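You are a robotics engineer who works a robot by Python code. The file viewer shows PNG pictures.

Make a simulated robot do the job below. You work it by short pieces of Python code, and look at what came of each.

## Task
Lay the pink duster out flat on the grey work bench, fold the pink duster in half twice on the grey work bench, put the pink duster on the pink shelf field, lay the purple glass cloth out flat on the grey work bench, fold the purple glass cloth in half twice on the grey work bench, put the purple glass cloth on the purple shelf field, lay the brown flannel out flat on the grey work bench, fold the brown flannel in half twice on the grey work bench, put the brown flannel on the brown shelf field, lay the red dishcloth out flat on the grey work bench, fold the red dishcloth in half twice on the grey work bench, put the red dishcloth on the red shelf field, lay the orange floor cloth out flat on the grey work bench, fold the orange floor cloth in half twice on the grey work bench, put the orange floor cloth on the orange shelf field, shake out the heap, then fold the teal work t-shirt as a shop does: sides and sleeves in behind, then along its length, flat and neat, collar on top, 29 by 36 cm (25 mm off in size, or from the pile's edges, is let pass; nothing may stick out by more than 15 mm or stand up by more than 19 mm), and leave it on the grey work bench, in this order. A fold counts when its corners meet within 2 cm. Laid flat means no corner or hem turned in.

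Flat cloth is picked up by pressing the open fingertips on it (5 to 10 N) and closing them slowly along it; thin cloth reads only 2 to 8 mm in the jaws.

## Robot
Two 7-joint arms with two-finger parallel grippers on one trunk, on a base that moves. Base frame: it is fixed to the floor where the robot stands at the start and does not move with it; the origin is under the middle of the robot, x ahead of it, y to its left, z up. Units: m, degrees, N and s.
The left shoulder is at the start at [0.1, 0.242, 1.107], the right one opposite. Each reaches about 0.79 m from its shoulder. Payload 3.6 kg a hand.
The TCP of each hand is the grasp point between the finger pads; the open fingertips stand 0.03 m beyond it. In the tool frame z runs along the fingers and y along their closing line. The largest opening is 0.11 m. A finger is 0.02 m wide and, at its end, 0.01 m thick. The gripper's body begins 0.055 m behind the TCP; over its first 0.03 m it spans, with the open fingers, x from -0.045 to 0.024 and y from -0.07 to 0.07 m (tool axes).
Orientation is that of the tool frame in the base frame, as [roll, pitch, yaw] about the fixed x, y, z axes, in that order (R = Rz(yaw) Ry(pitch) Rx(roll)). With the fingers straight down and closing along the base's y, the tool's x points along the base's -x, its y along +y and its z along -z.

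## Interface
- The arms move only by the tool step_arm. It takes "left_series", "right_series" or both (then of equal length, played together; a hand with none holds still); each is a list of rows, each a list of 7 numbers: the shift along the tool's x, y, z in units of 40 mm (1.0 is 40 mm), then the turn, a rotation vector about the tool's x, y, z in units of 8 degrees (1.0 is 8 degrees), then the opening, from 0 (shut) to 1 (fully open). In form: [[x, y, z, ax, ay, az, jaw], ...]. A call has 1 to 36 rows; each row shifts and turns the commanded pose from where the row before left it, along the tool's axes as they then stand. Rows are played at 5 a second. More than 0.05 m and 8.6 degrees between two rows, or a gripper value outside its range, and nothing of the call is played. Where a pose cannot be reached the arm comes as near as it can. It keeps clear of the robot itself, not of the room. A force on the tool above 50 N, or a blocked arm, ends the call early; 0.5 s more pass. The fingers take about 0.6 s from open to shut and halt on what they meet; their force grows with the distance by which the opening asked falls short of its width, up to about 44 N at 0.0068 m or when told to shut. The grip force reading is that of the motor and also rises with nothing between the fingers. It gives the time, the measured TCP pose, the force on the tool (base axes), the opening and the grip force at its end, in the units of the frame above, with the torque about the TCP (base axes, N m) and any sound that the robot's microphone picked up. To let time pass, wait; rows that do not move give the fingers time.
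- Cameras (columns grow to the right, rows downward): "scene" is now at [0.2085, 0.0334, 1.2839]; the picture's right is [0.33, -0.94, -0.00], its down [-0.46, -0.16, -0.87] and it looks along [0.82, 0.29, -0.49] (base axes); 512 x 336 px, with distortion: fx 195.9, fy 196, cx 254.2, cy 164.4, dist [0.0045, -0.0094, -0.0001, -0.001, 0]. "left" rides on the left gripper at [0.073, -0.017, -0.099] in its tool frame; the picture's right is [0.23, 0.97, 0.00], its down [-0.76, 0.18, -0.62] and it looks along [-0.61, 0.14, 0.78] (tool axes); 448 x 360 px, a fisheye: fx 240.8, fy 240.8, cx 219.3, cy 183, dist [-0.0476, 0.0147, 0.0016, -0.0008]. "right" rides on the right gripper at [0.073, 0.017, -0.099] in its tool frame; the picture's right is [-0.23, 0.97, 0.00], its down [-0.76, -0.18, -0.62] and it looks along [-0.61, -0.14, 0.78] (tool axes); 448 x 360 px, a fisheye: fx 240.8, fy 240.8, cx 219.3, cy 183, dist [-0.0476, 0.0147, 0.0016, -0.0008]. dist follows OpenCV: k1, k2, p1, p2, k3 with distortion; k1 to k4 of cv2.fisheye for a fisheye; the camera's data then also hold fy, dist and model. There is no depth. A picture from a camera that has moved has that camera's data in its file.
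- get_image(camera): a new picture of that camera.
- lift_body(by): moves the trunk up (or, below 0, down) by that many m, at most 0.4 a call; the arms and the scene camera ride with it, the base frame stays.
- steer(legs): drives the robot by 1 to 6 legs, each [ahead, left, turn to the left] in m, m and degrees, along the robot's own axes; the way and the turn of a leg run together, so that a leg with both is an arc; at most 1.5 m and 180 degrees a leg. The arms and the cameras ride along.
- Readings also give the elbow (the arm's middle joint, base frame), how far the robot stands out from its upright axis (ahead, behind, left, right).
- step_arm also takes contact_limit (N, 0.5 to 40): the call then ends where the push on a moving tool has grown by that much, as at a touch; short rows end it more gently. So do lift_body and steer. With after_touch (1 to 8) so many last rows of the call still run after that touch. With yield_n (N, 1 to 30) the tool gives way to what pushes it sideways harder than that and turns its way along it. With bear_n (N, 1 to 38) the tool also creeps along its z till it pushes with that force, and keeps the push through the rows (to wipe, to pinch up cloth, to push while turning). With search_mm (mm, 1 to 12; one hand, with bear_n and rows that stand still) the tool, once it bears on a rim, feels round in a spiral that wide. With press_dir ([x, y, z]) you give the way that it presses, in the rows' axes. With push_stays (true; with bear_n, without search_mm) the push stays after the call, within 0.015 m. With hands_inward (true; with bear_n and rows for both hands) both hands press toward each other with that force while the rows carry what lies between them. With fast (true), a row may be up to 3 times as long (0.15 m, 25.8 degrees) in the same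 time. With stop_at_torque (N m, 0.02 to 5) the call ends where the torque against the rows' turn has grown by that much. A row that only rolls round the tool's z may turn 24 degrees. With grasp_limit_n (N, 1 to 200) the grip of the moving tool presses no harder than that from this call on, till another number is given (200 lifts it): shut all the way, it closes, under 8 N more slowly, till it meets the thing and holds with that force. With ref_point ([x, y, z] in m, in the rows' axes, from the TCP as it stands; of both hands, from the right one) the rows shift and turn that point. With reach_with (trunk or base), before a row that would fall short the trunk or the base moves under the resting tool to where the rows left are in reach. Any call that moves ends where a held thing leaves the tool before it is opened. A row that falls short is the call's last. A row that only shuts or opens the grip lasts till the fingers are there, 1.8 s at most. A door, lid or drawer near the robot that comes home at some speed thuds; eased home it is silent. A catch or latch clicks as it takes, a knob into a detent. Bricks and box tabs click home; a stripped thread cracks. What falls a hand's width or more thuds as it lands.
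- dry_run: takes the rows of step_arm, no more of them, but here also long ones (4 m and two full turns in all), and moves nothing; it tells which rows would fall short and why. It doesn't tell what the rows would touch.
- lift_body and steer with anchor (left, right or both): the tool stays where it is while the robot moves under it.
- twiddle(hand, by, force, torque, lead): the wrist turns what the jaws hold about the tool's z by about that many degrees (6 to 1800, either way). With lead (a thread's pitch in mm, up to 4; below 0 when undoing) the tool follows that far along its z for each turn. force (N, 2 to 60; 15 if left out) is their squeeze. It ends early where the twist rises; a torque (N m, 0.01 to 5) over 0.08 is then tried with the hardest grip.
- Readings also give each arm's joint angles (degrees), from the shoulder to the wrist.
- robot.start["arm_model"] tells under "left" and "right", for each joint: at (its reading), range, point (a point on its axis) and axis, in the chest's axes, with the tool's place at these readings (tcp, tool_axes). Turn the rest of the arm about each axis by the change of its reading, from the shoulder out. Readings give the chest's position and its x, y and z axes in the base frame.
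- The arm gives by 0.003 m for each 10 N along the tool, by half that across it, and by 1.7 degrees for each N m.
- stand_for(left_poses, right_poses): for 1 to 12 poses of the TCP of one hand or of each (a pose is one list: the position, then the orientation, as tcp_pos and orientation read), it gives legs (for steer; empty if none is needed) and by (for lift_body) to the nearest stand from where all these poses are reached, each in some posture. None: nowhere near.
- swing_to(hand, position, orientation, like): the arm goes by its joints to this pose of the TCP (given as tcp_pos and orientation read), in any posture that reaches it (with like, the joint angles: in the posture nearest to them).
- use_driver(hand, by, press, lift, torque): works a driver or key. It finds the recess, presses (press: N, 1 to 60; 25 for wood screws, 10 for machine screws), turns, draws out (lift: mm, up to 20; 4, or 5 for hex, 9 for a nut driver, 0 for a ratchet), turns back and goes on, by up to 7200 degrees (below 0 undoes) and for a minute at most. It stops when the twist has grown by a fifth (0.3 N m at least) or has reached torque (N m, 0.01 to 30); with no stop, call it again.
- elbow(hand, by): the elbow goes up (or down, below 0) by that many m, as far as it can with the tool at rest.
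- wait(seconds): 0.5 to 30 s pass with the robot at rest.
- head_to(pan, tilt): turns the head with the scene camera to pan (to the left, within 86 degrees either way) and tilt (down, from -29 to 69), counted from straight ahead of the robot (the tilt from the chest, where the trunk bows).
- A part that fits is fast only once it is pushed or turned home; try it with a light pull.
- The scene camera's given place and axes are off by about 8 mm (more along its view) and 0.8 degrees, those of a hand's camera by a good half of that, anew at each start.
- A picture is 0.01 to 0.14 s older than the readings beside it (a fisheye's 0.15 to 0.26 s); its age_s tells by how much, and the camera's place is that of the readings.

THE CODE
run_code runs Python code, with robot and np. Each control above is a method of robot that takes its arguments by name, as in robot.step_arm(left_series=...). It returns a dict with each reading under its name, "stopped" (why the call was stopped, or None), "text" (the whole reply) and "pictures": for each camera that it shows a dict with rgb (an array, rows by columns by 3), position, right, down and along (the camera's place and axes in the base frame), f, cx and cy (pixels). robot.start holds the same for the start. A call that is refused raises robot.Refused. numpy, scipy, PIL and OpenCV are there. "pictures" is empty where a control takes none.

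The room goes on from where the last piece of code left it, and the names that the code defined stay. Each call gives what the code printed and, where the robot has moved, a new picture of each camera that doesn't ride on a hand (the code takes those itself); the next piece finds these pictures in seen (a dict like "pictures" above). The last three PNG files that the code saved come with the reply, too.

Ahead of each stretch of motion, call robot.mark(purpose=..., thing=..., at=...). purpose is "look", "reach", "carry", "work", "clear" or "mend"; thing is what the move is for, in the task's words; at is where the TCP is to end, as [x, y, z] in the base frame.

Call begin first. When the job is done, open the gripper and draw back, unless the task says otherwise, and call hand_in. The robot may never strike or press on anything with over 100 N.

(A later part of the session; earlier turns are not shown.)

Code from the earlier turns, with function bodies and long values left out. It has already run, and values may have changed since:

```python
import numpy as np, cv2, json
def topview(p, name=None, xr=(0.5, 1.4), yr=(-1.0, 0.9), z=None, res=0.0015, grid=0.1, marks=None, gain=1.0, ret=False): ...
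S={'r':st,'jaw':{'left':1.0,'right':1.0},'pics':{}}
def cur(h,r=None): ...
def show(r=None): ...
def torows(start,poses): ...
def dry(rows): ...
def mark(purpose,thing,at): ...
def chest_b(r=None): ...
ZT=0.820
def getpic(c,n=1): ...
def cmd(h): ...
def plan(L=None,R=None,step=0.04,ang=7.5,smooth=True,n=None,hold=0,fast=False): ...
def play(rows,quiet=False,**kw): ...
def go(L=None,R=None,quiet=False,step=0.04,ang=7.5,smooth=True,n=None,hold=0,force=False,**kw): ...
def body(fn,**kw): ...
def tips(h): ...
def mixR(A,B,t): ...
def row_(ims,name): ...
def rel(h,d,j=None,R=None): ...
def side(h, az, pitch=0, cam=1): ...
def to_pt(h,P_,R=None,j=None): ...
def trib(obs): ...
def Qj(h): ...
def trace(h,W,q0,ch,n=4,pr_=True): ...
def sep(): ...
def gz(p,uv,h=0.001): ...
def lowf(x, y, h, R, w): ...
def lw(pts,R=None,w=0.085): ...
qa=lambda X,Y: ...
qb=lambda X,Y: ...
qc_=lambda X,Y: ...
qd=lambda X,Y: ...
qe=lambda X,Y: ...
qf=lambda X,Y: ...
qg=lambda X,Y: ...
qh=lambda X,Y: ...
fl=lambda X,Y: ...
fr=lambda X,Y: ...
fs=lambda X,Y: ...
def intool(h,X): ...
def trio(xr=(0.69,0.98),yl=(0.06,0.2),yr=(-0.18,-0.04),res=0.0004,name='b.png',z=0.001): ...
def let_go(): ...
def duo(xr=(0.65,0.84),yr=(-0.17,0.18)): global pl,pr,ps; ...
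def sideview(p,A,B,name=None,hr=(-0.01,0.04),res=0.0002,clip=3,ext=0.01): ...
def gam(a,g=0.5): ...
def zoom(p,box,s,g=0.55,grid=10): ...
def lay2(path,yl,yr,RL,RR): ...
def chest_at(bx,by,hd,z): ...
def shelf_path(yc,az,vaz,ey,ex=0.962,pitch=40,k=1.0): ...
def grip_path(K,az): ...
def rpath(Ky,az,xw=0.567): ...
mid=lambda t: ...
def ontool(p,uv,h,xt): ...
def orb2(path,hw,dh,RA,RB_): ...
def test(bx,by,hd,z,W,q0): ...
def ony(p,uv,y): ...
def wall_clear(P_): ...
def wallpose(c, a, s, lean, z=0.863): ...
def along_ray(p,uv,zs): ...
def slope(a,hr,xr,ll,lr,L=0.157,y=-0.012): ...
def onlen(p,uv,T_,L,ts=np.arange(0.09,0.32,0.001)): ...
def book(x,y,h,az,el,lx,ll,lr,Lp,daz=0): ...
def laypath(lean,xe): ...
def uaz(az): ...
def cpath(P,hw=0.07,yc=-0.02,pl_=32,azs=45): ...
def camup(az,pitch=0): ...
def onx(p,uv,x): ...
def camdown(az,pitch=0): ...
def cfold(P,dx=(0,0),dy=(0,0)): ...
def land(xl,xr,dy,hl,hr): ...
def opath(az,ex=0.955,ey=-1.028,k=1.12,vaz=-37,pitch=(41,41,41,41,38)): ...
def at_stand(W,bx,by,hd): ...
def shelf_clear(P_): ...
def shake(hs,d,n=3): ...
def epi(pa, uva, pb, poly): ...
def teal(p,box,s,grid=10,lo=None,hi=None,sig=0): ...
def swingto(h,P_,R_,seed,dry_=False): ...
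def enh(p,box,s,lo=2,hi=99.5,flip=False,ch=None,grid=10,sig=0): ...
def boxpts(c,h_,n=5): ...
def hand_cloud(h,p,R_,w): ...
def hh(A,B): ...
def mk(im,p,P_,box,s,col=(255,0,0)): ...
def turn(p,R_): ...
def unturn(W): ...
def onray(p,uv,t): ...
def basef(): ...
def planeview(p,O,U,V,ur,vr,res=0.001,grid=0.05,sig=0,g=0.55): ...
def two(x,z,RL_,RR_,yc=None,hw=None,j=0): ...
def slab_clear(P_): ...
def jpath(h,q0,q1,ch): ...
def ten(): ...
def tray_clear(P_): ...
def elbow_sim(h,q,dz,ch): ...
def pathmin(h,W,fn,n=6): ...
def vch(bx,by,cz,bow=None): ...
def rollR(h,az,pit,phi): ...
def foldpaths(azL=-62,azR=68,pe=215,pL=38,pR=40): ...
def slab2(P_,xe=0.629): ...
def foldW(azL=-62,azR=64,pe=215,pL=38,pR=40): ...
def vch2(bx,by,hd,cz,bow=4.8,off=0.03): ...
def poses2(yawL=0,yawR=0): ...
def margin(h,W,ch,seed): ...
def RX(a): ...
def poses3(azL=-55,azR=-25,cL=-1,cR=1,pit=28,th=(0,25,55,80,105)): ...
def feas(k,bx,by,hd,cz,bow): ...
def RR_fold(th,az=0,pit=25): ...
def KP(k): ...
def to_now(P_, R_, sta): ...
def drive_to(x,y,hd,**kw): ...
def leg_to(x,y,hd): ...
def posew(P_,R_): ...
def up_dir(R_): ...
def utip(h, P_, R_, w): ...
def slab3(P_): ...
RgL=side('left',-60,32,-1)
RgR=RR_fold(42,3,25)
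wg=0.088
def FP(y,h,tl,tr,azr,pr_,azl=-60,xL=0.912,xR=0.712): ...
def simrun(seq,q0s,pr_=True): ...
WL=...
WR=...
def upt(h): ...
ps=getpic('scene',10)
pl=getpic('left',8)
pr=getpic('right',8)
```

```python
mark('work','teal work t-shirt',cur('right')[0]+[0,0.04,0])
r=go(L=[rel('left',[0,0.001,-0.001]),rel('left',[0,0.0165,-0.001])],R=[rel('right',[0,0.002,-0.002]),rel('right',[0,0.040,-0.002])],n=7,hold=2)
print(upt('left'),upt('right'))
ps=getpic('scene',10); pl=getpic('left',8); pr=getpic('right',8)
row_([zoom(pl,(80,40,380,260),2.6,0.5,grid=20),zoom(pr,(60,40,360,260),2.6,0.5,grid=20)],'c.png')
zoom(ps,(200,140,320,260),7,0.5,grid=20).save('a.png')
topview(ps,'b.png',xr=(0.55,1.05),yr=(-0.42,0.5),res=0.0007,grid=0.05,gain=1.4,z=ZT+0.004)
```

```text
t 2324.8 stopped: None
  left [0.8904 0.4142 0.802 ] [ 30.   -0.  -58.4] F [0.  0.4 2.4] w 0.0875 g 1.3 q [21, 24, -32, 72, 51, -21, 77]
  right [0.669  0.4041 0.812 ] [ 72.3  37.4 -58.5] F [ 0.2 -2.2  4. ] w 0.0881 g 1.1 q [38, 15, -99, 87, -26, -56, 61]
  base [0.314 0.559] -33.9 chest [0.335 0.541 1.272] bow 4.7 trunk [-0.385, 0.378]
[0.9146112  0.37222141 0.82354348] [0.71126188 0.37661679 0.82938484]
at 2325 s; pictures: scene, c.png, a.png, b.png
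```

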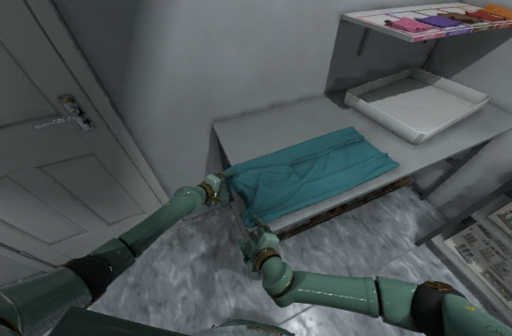

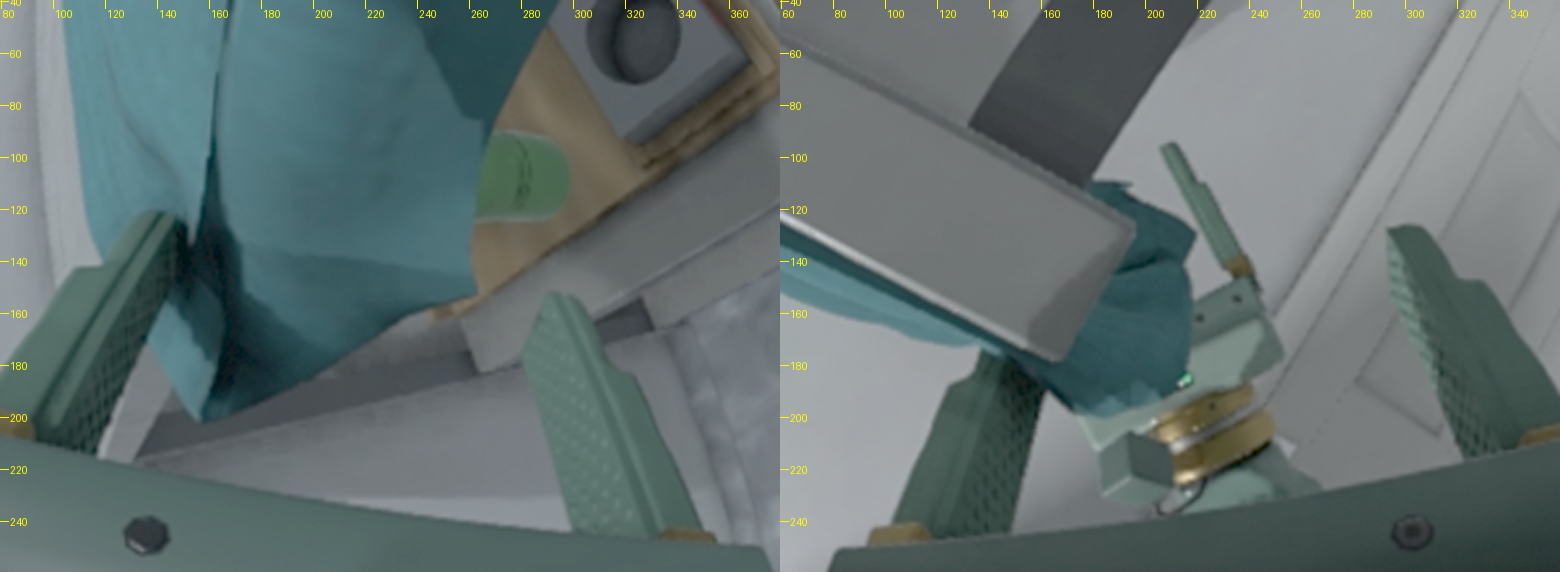

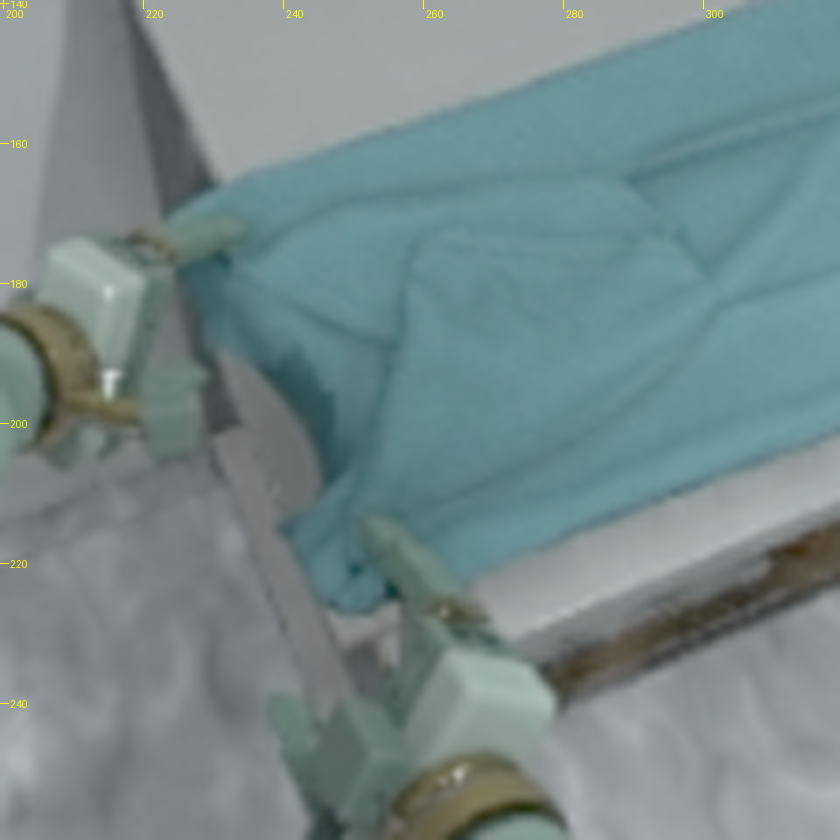

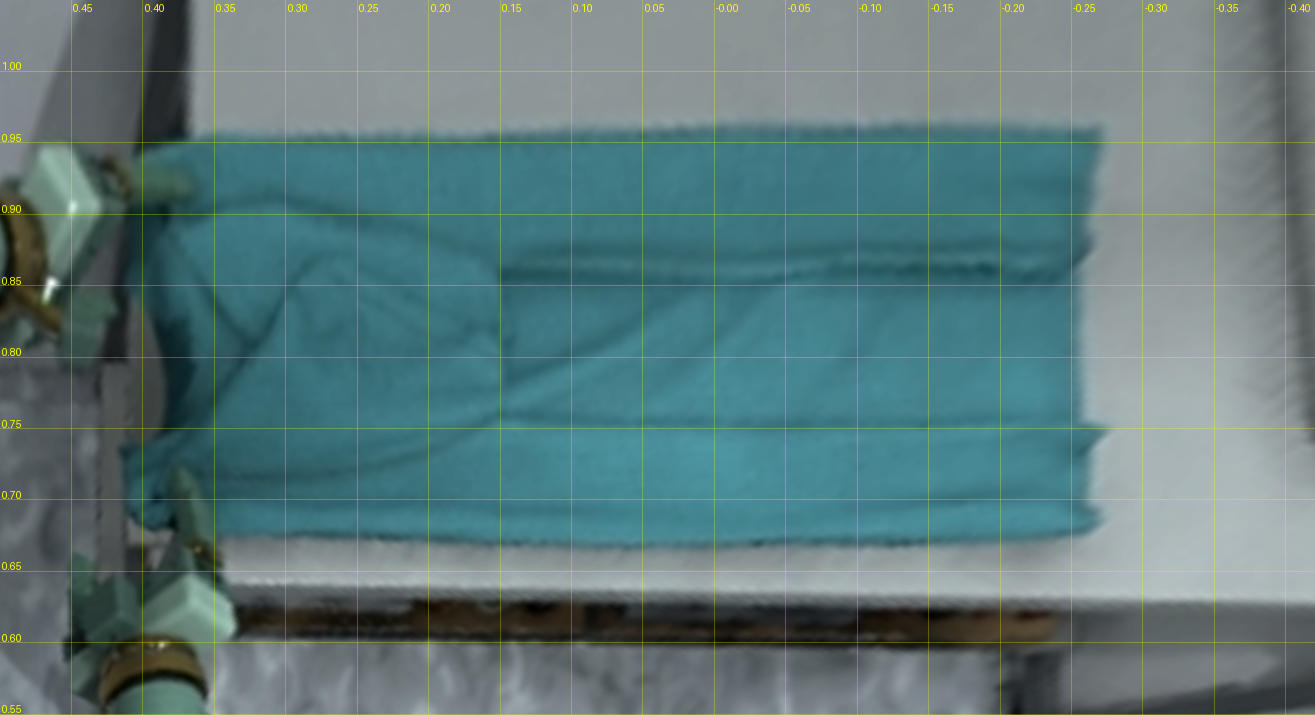

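```python
bx=(140,80,240,215)
row_([zoom(pr,bx,7,0.42,grid=10),enh(pr,bx,7,sig=4,grid=10)],'c.png')
print('near neck',trib([(pr,(219,130)),(ps,(239,215.5))]))
print('near corner',trib([(pr,(178,199)),(ps,(249,227))]),trib([(pr,(205,197)),(ps,(246,226))]),trib([(pr,(217,178)),(ps,(242.5,221))]))
print('far neck',trib([(pl,(263,152)),(ps,(229,189.5))]),trib([(pl,(263,152)),(pr,(194,111))]))
print('far corner',trib([(pl,(157,202)),(ps,(222,171))]))
for uv in((178,199),(200,198),(212,188),(217,175),(216,143),(219,130)): print(uv,[onx(pr,uv,x).round(3).tolist() for x in(0.675,0.70,0.72,0.74)])
for uv in((180,195),(200,183),(220,168),(240,159)): print(uv,[onx(pl,uv,x).round(3).tolist() for x in(0.89,0.90,0.915,0.93)])
for h in('left','right'):
    p_,R_=cur(h); print(h,'lower tip',(p_+0.03*R_[:,2]-up_dir(R_)*0.044).round(3))
```

```text
near neck (array([0.7545, 0.4124, 0.7839]), array([0.4, 0.1]))
near corner (array([0.6825, 0.3975, 0.8318]), array([11. ,  2.1])) (array([0.6903, 0.4091, 0.8263]), array([2. , 0.4])) (array([0.7137, 0.4152, 0.8163]), array([3.5, 0.8]))
far neck (array([0.8788, 0.4071, 0.7782]), array([0.3, 0. ])) (array([0.8828, 0.4062, 0.7732]), array([2. , 0.8]))
far corner (array([0.9468, 0.4069, 0.8187]), array([3. , 0.5]))
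(178, 199) [[0.675, 0.389, 0.831], [0.7, 0.396, 0.838], [0.72, 0.403, 0.844], [0.74, 0.409, 0.85]]
(200, 198) [[0.675, 0.399, 0.825], [0.7, 0.409, 0.831], [0.72, 0.417, 0.836], [0.74, 0.425, 0.841]]
(212, 188) [[0.675, 0.402, 0.817], [0.7, 0.413, 0.821], [0.72, 0.421, 0.825], [0.74, 0.43, 0.829]]
(217, 175) [[0.675, 0.401, 0.809], [0.7, 0.411, 0.812], [0.72, 0.419, 0.815], [0.74, 0.427, 0.817]]
(216, 143) [[0.675, 0.391, 0.795], [0.7, 0.399, 0.795], [0.72, 0.405, 0.795], [0.74, 0.412, 0.795]]
(219, 130) [[0.675, 0.388, 0.788], [0.7, 0.396, 0.787], [0.72, 0.402, 0.786], [0.74, 0.408, 0.785]]
(180, 195) [[0.89, 0.417, 0.825], [0.9, 0.415, 0.82], [0.915, 0.411, 0.814], [0.93, 0.408, 0.808]]
(200, 183) [[0.89, 0.413, 0.813], [0.9, 0.411, 0.808], [0.915, 0.407, 0.799], [0.93, 0.402, 0.791]]
(220, 168) [[0.89, 0.408, 0.799], [0.9, 0.405, 0.793], [0.915, 0.4, 0.782], [0.93, 0.395, 0.772]]
(240, 159) [[0.89, 0.405, 0.785], [0.9, 0.401, 0.777], [0.915, 0.396, 0.764], [0.93, 0.39, 0.752]]
left lower tip [0.892 0.412 0.749]
right lower tip [0.681 0.434 0.77 ]
at 2325 s; pictures: c.png
```

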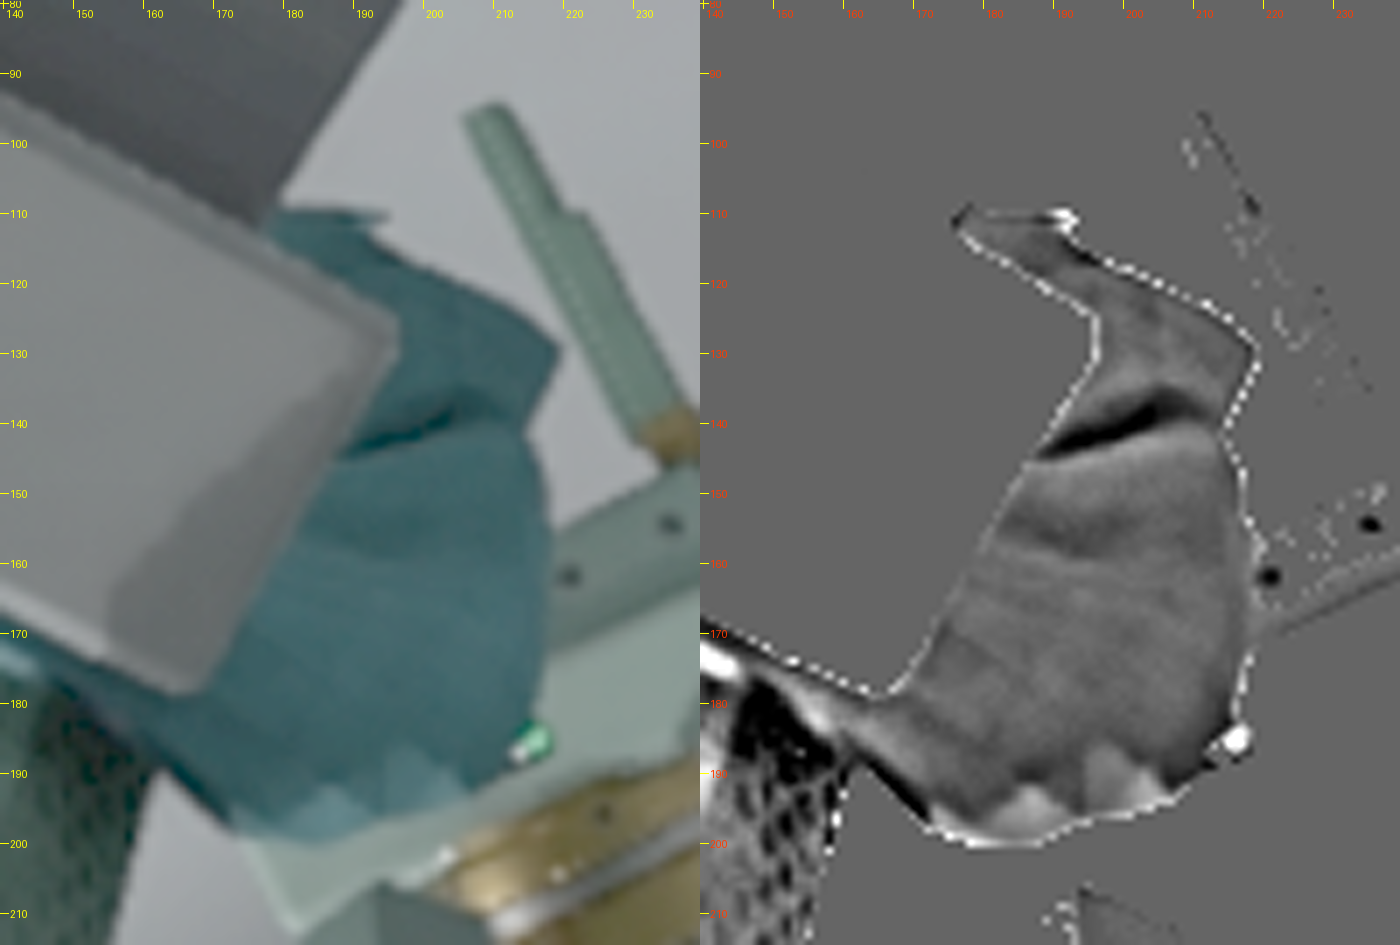

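```python
uL,uR=upt('left'),upt('right')
def closeW(h,u,Rs,ws,dus):
    W=[utip(h,u+np.array(du),R_,w) for R_,w,du in zip(Rs,ws,dus)]
    return W
RL1=side('left',-60,19,-1); RR1=RR_fold(34,3,24)
ws=[0.0875,0.075,0.06,0.045,0.03,0.015,0.003]
WL=closeW('left',uL,[mixR(RgL,RL1,t) for t in(0.5,1,1,1,1,0.8,0.5)],ws,[(0,0,0.001),(0,0.001,0.002),(0,0.001,0.003),(0,0.002,0.003),(0,0.002,0.003),(0,0.002,0.003),(0,0.002,0.004)])
WR=closeW('right',uR,[mixR(RgR,RR1,t) for t in(0.5,1,1,1,1,1,1)],ws,[(0,0,0.001),(0,0.001,0.002),(0,0.001,0.003),(0,0.002,0.003),(0,0.002,0.003),(0,0.002,0.003),(0,0.002,0.004)])
print(pathmin('left',WL,slab3),pathmin('right',WR,slab3))
trace('left',[cur('left')]+WL[:2]+WL[-1:],S['r']['left_joint angles'],chest_b())
rows=plan(WL,WR,n=14,smooth=False)
for h in rows:
    j=[S['jaw'][h]]+[x[6] for x in rows[h]]
    for i,x in enumerate(rows[h]): x[6]=j[i]
    rows[h]+=[[0,0,0,0,0,0,0.0]]*4
print(np.round(rows['left'],2)); print(dry(rows))
```

```text
[0.0023, 0.0034, 0.0044, 0.0054, 0.0054, 0.0053, 0.0028] [0.002, 0.0038, 0.0053, 0.0063, 0.0065, 0.0065, 0.0055]
   [ 21  24 -33  71  52 -21  77] e 0.000 elbow [0.64 0.77 1.  ]
   [ 26  28 -46  66  60  -4  68] e 0.000 elbow [0.66 0.77 1.01]
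   [ 33  30 -62  61  58  15  72] e 0.000 elbow [0.68 0.76 1.03]
   [ 22  23 -30  73  56 -19  70] e 0.000 elbow [0.64 0.76 1.  ]
[[ 0.    0.01  0.03  0.19  0.   -0.    0.8 ]
 [ 0.    0.01  0.03  0.2   0.    0.    0.8 ]
 [ 0.    0.02  0.03  0.21  0.    0.    0.8 ]
 [-0.    0.01  0.03  0.23  0.    0.    0.8 ]
 [-0.   -0.03  0.03  0.25 -0.    0.    0.79]
 [-0.   -0.03  0.03  0.27  0.   -0.    0.76]
 [-0.   -0.04  0.03  0.26 -0.   -0.    0.72]
 [-0.   -0.21 -0.01  0.    0.    0.    0.67]
 [-0.01 -0.17 -0.02  0.    0.    0.    0.54]
 [-0.   -0.17  0.    0.    0.    0.    0.41]
 [ 0.   -0.16 -0.   -0.21 -0.    0.    0.29]
 [-0.   -0.12 -0.01 -0.21  0.    0.    0.19]
 [ 0.   -0.09 -0.01 -0.2   0.   -0.    0.11]
 [-0.   -0.09 -0.01 -0.19 -0.    0.    0.07]
 [ 0.    0.    0.    0.    0.    0.    0.  ]
 [ 0.    0.    0.    0.    0.    0.    0.  ]
 [ 0.    0.    0.    0.    0.    0.    0.  ]
 [ 0.    0.    0.    0.    0.    0.    0.  ]]
every row is in reach
at 2325 s; pictures: scene
```

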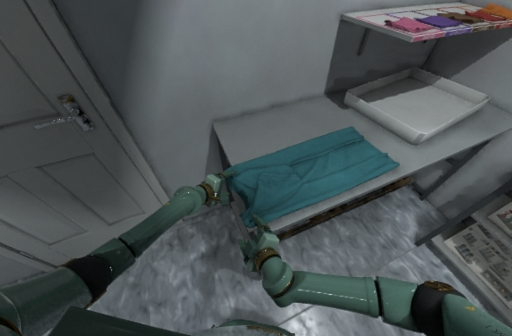

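```python
def ltip(h,P_,R_,w): return to_pt(h,np.array(P_)+up_dir(R_)*w/2,R_,w/0.11)
WL=[ltip('left',(0.897,0.402,0.752),RgL,0.10),ltip('left',(0.905,0.379,0.758),RgL,0.107),ltip('left',(0.909,0.378,0.788),RgL,0.078),ltip('left',(0.912,0.378,0.815),RgL,0.045),ltip('left',(0.913,0.377,0.823),RgL,0.02),ltip('left',(0.913,0.377,0.827),RgL,0.003)]
RR1=RR_fold(37,3,25)
WR=closeW('right',uR,[mixR(RgR,RR1,t) for t in(0.4,1,1,1,1,1)],[0.08,0.066,0.05,0.032,0.016,0.003],[(0,0,0.001),(0,0.001,0.002),(0,0.001,0.003),(0,0.002,0.003),(0,0.002,0.003),(0,0.002,0.004)])
print(pathmin('left',WL,slab3),pathmin('right',WR,slab3))
trace('left',[cur('left')]+WL[1:2]+WL[-1:],S['r']['left_joint angles'],chest_b())
def steprows(h,W,ns):
    prev=(*cmd(h),S['jaw'][h]); seq=[]
    for w,n in zip(W,ns):
        for s in np.linspace(0,1,n+1)[1:]: seq.append((prev[0]*(1-s)+w[0]*s,mixR(prev[1],w[1],s),prev[2]*(1-s)+w[2]*s))
        prev=w
    return torows(cmd(h),seq)
ns=[2,3,3,3,3,2]
rows={'left':steprows('left',WL,ns),'right':steprows('right',WR,ns)}
for h in rows:
    j=[S['jaw'][h]]+[x[6] for x in rows[h]]
    for i,x in enumerate(rows[h]): x[6]=float(max(j[i],j[i+1]))
    rows[h]+=[[0,0,0,0,0,0,0.0]]*4
t=dry(rows); print(t)
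if 'every row' in t:
    r=play(rows)
    ps=getpic('scene',10); pl=getpic('left',8); pr=getpic('right',8)
    row_([zoom(pl,(120,40,340,260),3.4,0.5,grid=20),zoom(pr,(120,40,340,260),3.4,0.5,grid=20)],'c.png')
    zoom(ps,(200,140,320,260),7,0.5,grid=20).save('a.png'); print(tips('left'),tips('right'))
```

```text
[0.0023, 0.0157, 0.0135, 0.0043, 0.0035, 0.0038] [0.002, 0.0036, 0.005, 0.006, 0.0062, 0.0059]
   [ 21  24 -33  71  52 -21  77] e 0.000 elbow [0.64 0.77 1.  ]
   [ 28  19 -33  66  50 -24  78] e 0.000 elbow [0.65 0.73 1.  ]
   [ 23  23 -29  77  48 -31  84] e 0.000 elbow [0.64 0.76 1.  ]
every row is in reach
t 2330.0 stopped: None
  left [0.9008 0.397  0.8435] [ 29.9  -0.2 -58.3] F [-0.5 -0.6  2.9] w 0.0048 g 27.6 q [22, 23, -28, 78, 48, -31, 84]
  right [0.6837 0.3781 0.8446] [ 75.2  32.9 -59.6] F [ 0.5 -0.8  1.8] w 0.0044 g 40.7 q [45, 18, -100, 93, -18, -57, 54]
  base [0.314 0.559] -33.9 chest [0.337 0.541 1.271] bow 4.7 trunk [-0.385, 0.378]
[0.91344638 0.3747957  0.82773595] [0.71084376 0.37950141 0.83185372]
at 2330 s; pictures: scene, c.png, a.png
```

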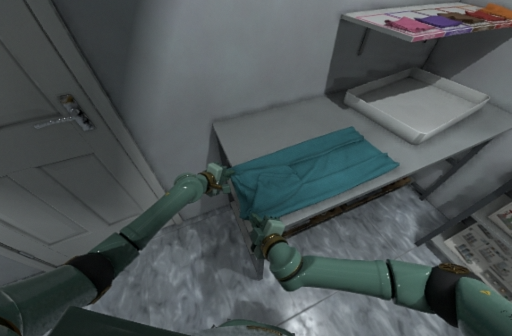

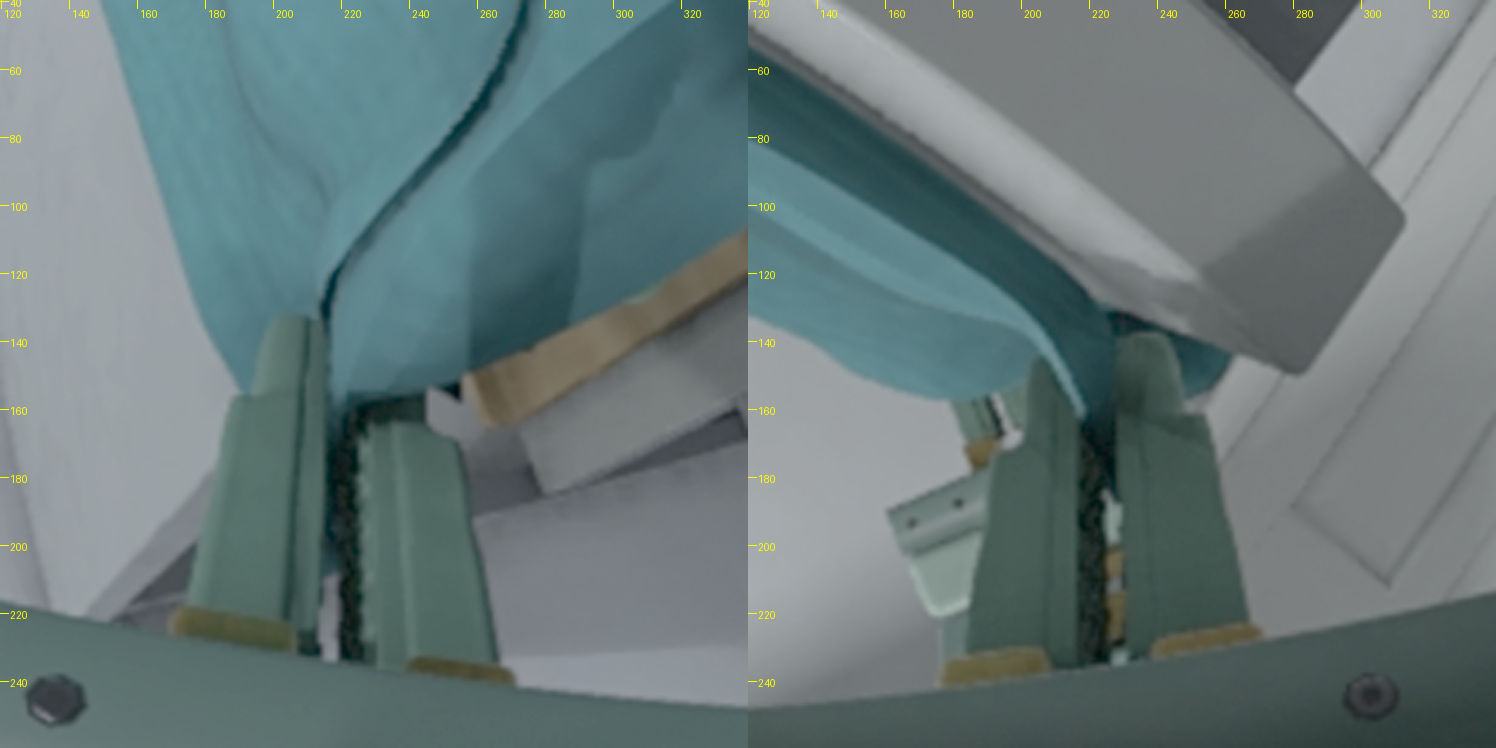

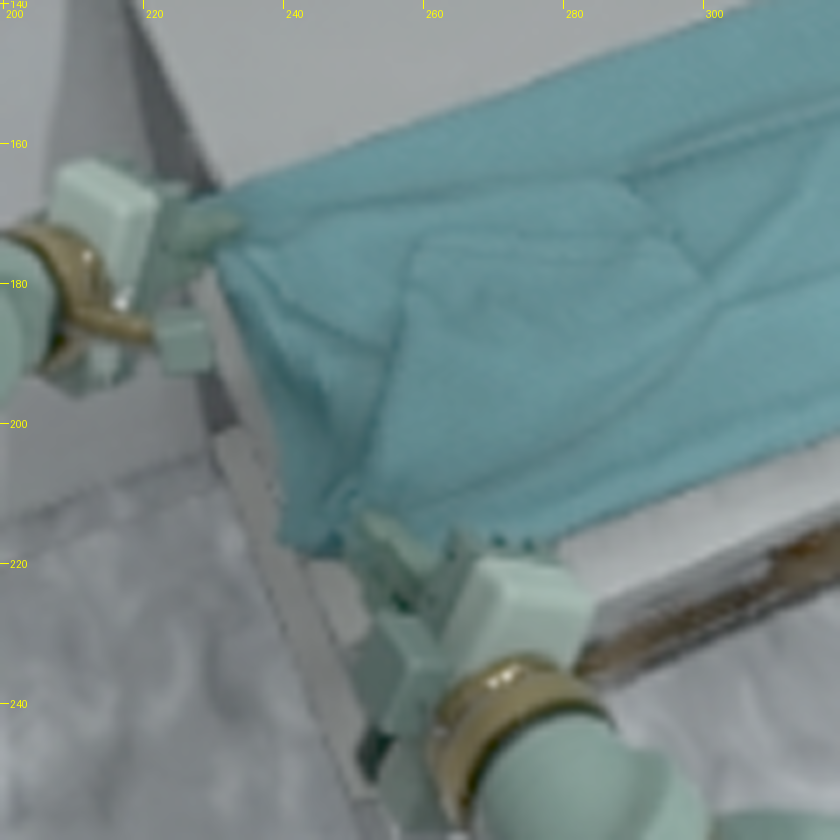

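```python
def FW(y,h,tl,tr,azr,pr_,azl=-60,xL=0.917,xR=0.708,dy=0.0,dz=0.0):
    a=RX(tl)@side('left',azl,32,-1); b=RR_fold(tr,azr,pr_)
    return to_pt('left',(xL,y,ZT+h),a,0),to_pt('right',(xR,y+dy,ZT+h+dz),b,0)
K=[FW(0.372,0.03,3,40,3,25,xL=0.914,xR=0.71,dy=0.004,dz=0.004),FW(0.31,0.085,12,58,7,28,dy=0.003),FW(0.225,0.155,22,72,12,32)]
WL=[k[0] for k in K]; WR=[k[1] for k in K]
mark('work','teal work t-shirt',[0.9,-0.24,0.86])
r=go(L=WL,R=WR,step=0.025,hold=2); print(tips('left'),tips('right'))
ps=getpic('scene',10); pl=getpic('left',6); pr=getpic('right',6)
row_([zoom(pl,(0,0,448,300),1.8,0.5,grid=50),zoom(pr,(0,0,448,300),1.8,0.5,grid=50)],'c.png')
zoom(ps,(200,90,420,240),6,0.5,grid=20).save('a.png')
```

```text
t 2333.6 stopped: None
  left [0.9042 0.2414 0.9968] [ 28.   11.  -38.5] F [ 0.2  0.4 -0.6] w 0.0046 g 27.1 q [52, -1, -30, 65, 36, -82, 110]
  right [0.6811 0.2199 0.9873] [ 43.6  53.6 -26.2] F [0.3 0.7 0.6] w 0.0043 g 40.0 q [72, 45, -97, 112, 25, -34, 50]
  base [0.314 0.559] -33.9 chest [0.336 0.54  1.272] bow 4.7 trunk [-0.385, 0.378]
[0.91692511 0.22705748 0.97375312] [0.70587875 0.22529225 0.9713265 ]
at 2334 s; pictures: scene, c.png, a.png
```

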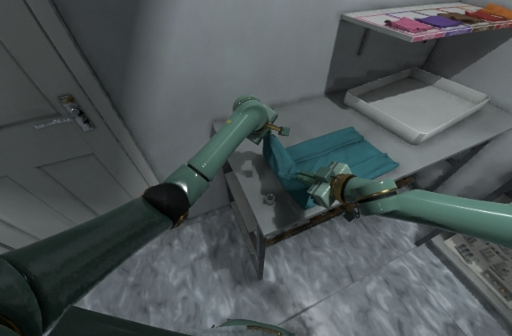

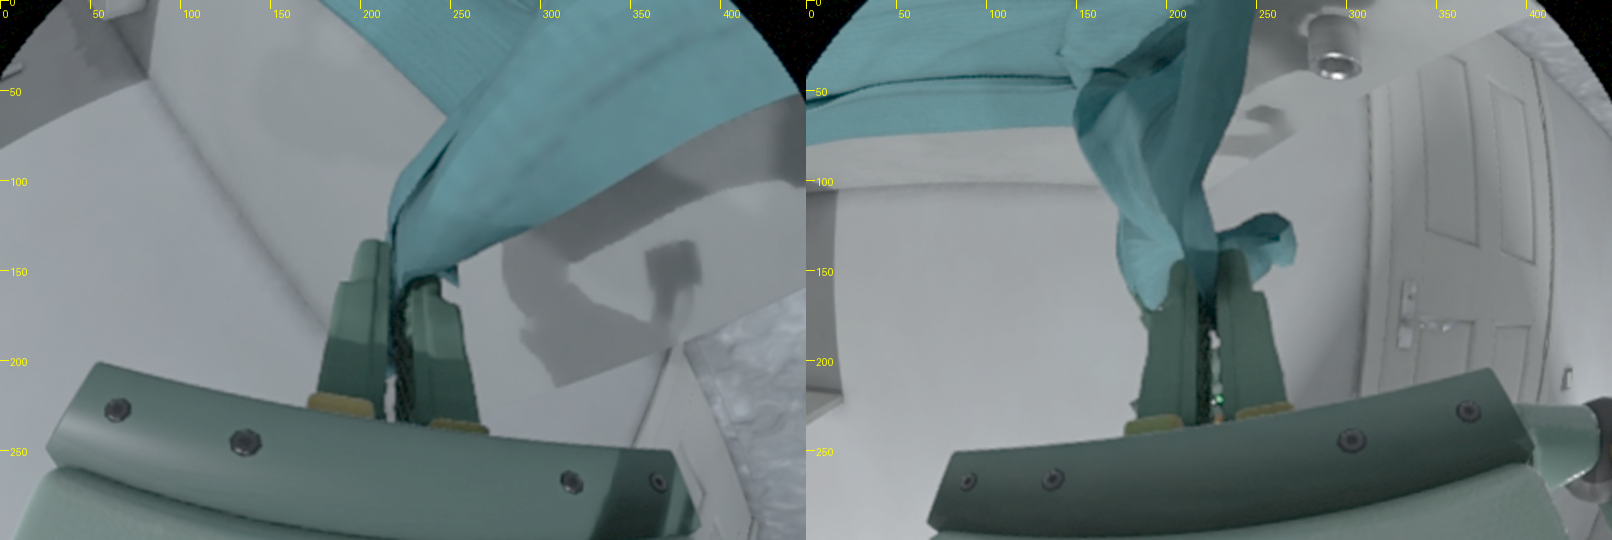

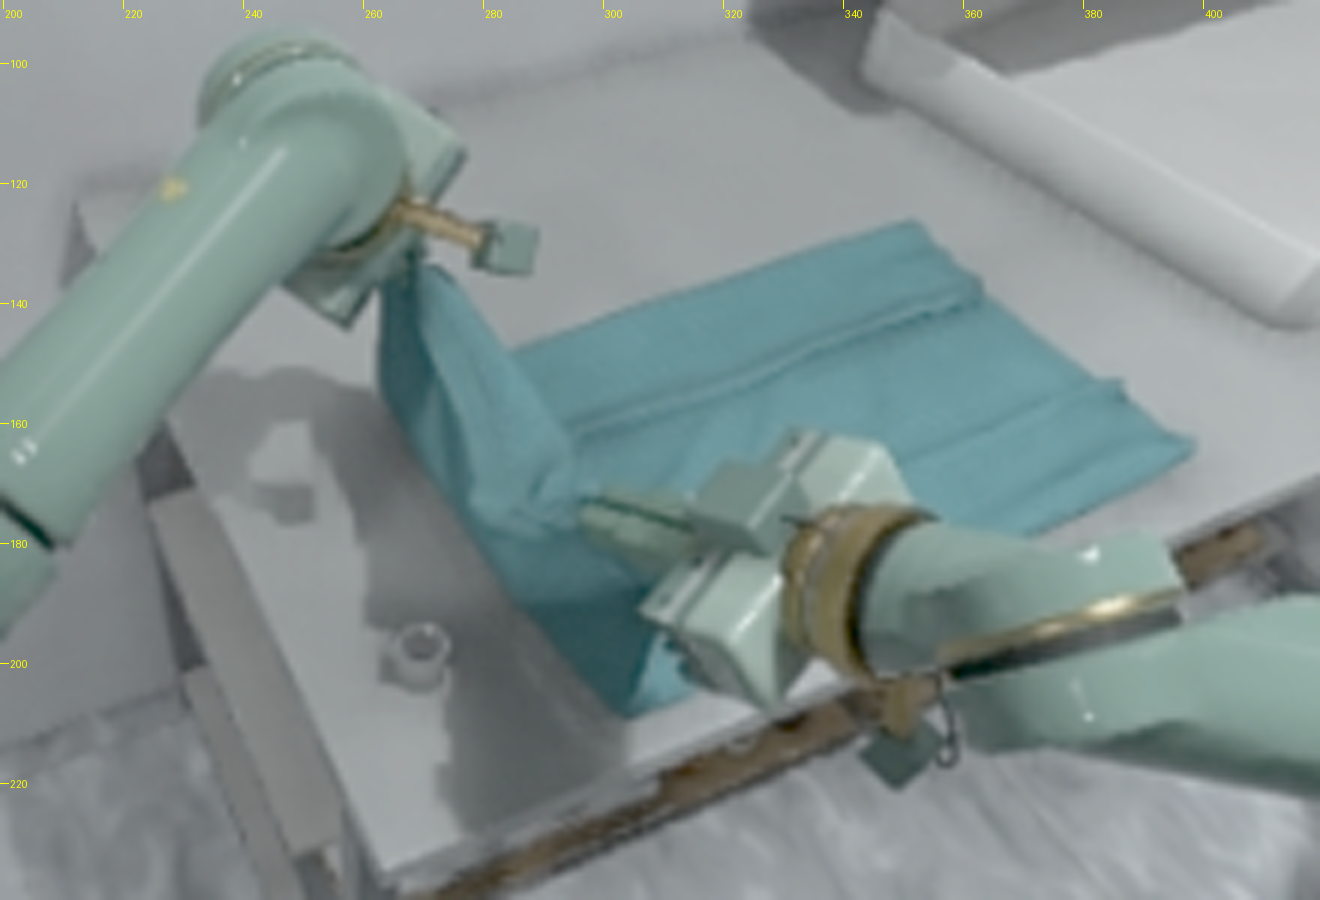

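```python
t0L,t0R=tips('left'),tips('right')
r=body('steer',legs=[leg_to(0.32,0.27,-34)],anchor='both'); show(r)
print(tips('left')-t0L,tips('right')-t0R)
r=body('head_to',pan=22,tilt=48)
K=[FW(0.15,0.222,32,82,15,32,-58),FW(0.078,0.285,40,92,18,32,-55),FW(0.02,0.265,50,103,18,34,-54)]
WL=[k[0] for k in K]; WR=[k[1] for k in K]
print(dry(plan(WL,WR,step=0.025)))
ps=getpic('scene',10); pl=getpic('left',6); pr=getpic('right',6)
row_([zoom(pl,(0,0,448,300),1.8,0.5,grid=50),zoom(pr,(0,0,448,300),1.8,0.5,grid=50)],'c.png')
zoom(ps,(180,90,420,260),5,0.5,grid=20).save('a.png')
```

```text
t 2338.7 stopped: None
  left [0.9089 0.2451 0.9976] [ 28.   11.  -38.5] F [-0.4  0.3 -0.4] w 0.0046 g 26.5 q [24, 27, -12, 111, 59, -98, 110]
  right [0.6859 0.224  0.9891] [ 43.5  53.6 -26.2] F [-0.4  0.6 -0.9] w 0.0043 g 40.4 q [56, 13, -93, 117, 23, -79, 70]
  base [0.321 0.325] -33.8 chest [0.346 0.308 1.271] bow 4.8 trunk [-0.385, 0.378]
  ! cut short: leg 1
[0.00467294 0.00363918 0.0008    ] [0.00486533 0.00396527 0.0018    ]
every row is in reach
at 2340 s; pictures: scene, c.png, a.png
```

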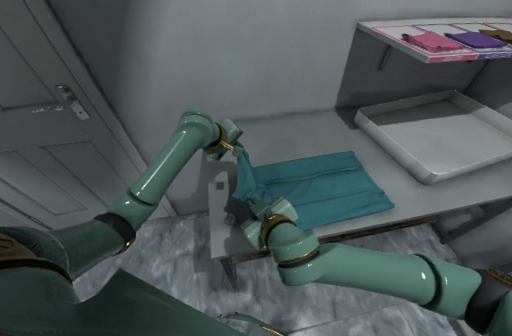

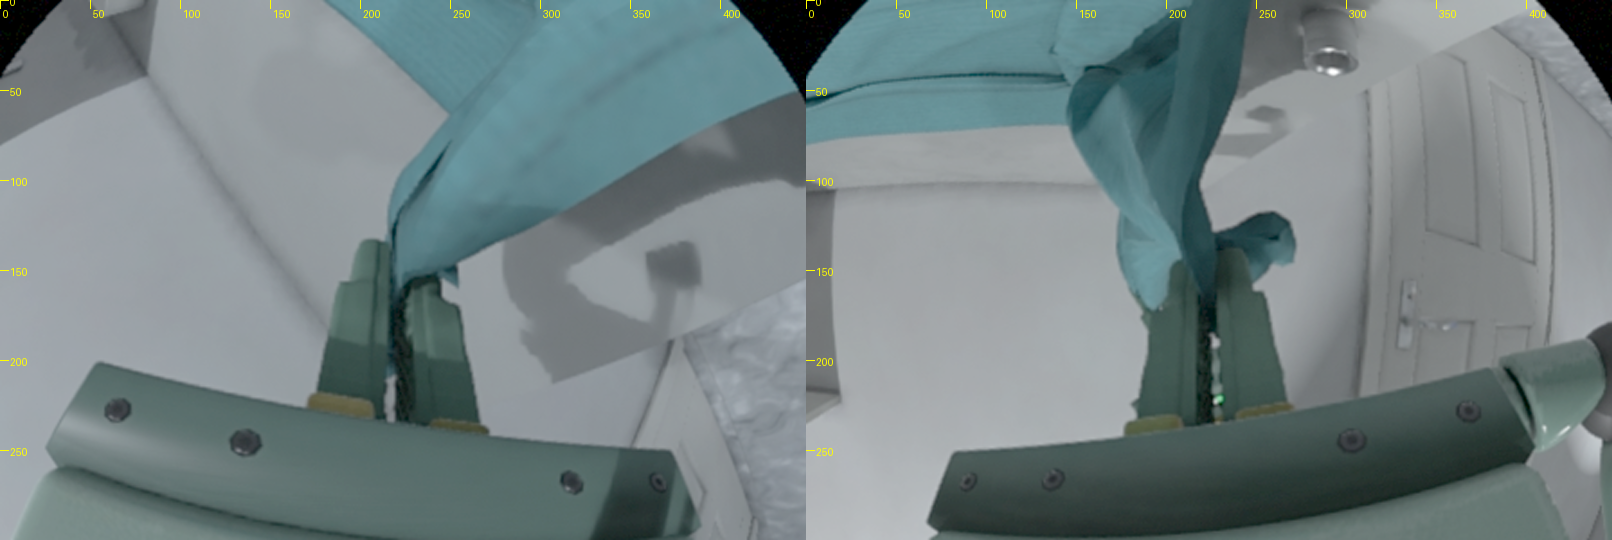

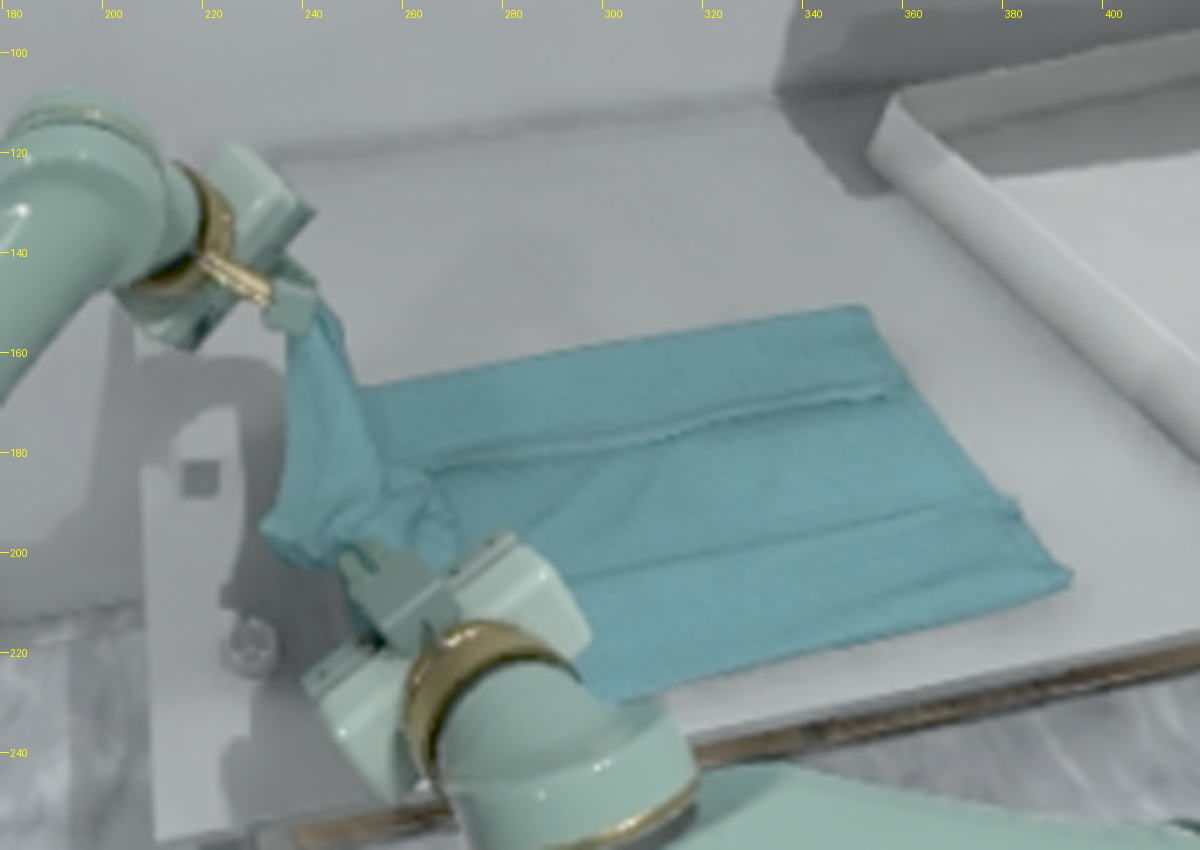

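```python
r=go(L=WL[:2],R=WR[:2],step=0.025,hold=2); print(tips('left'),tips('right'))
ps=getpic('scene',10); pl=getpic('left',6); pr=getpic('right',6)
row_([zoom(pl,(0,0,448,300),1.8,0.5,grid=50),zoom(pr,(0,0,448,300),1.8,0.5,grid=50)],'c.png')
zoom(ps,(180,50,420,260),5,0.5,grid=20).save('a.png')
```

```text
t 2342.6 stopped: None
  left [0.9005 0.0832 1.1297] [ 28.4  21.7 -23.8] F [-0.9  0.4 -0.5] w 0.0046 g 26.8 q [62, 0, -28, 82, 59, -138, 135]
  right [0.6819 0.0689 1.1192] [14.2 58.   3.2] F [-0.7  0.4 -0.4] w 0.004 g 39.9 q [74, 40, -77, 128, 56, -61, 62]
  base [0.321 0.325] -33.8 chest [0.345 0.308 1.271] bow 4.8 trunk [-0.385, 0.378]
[0.9151592  0.07741095 1.10419644] [0.70607139 0.07676155 1.10332721]
at 2344 s; pictures: scene, c.png, a.png
```

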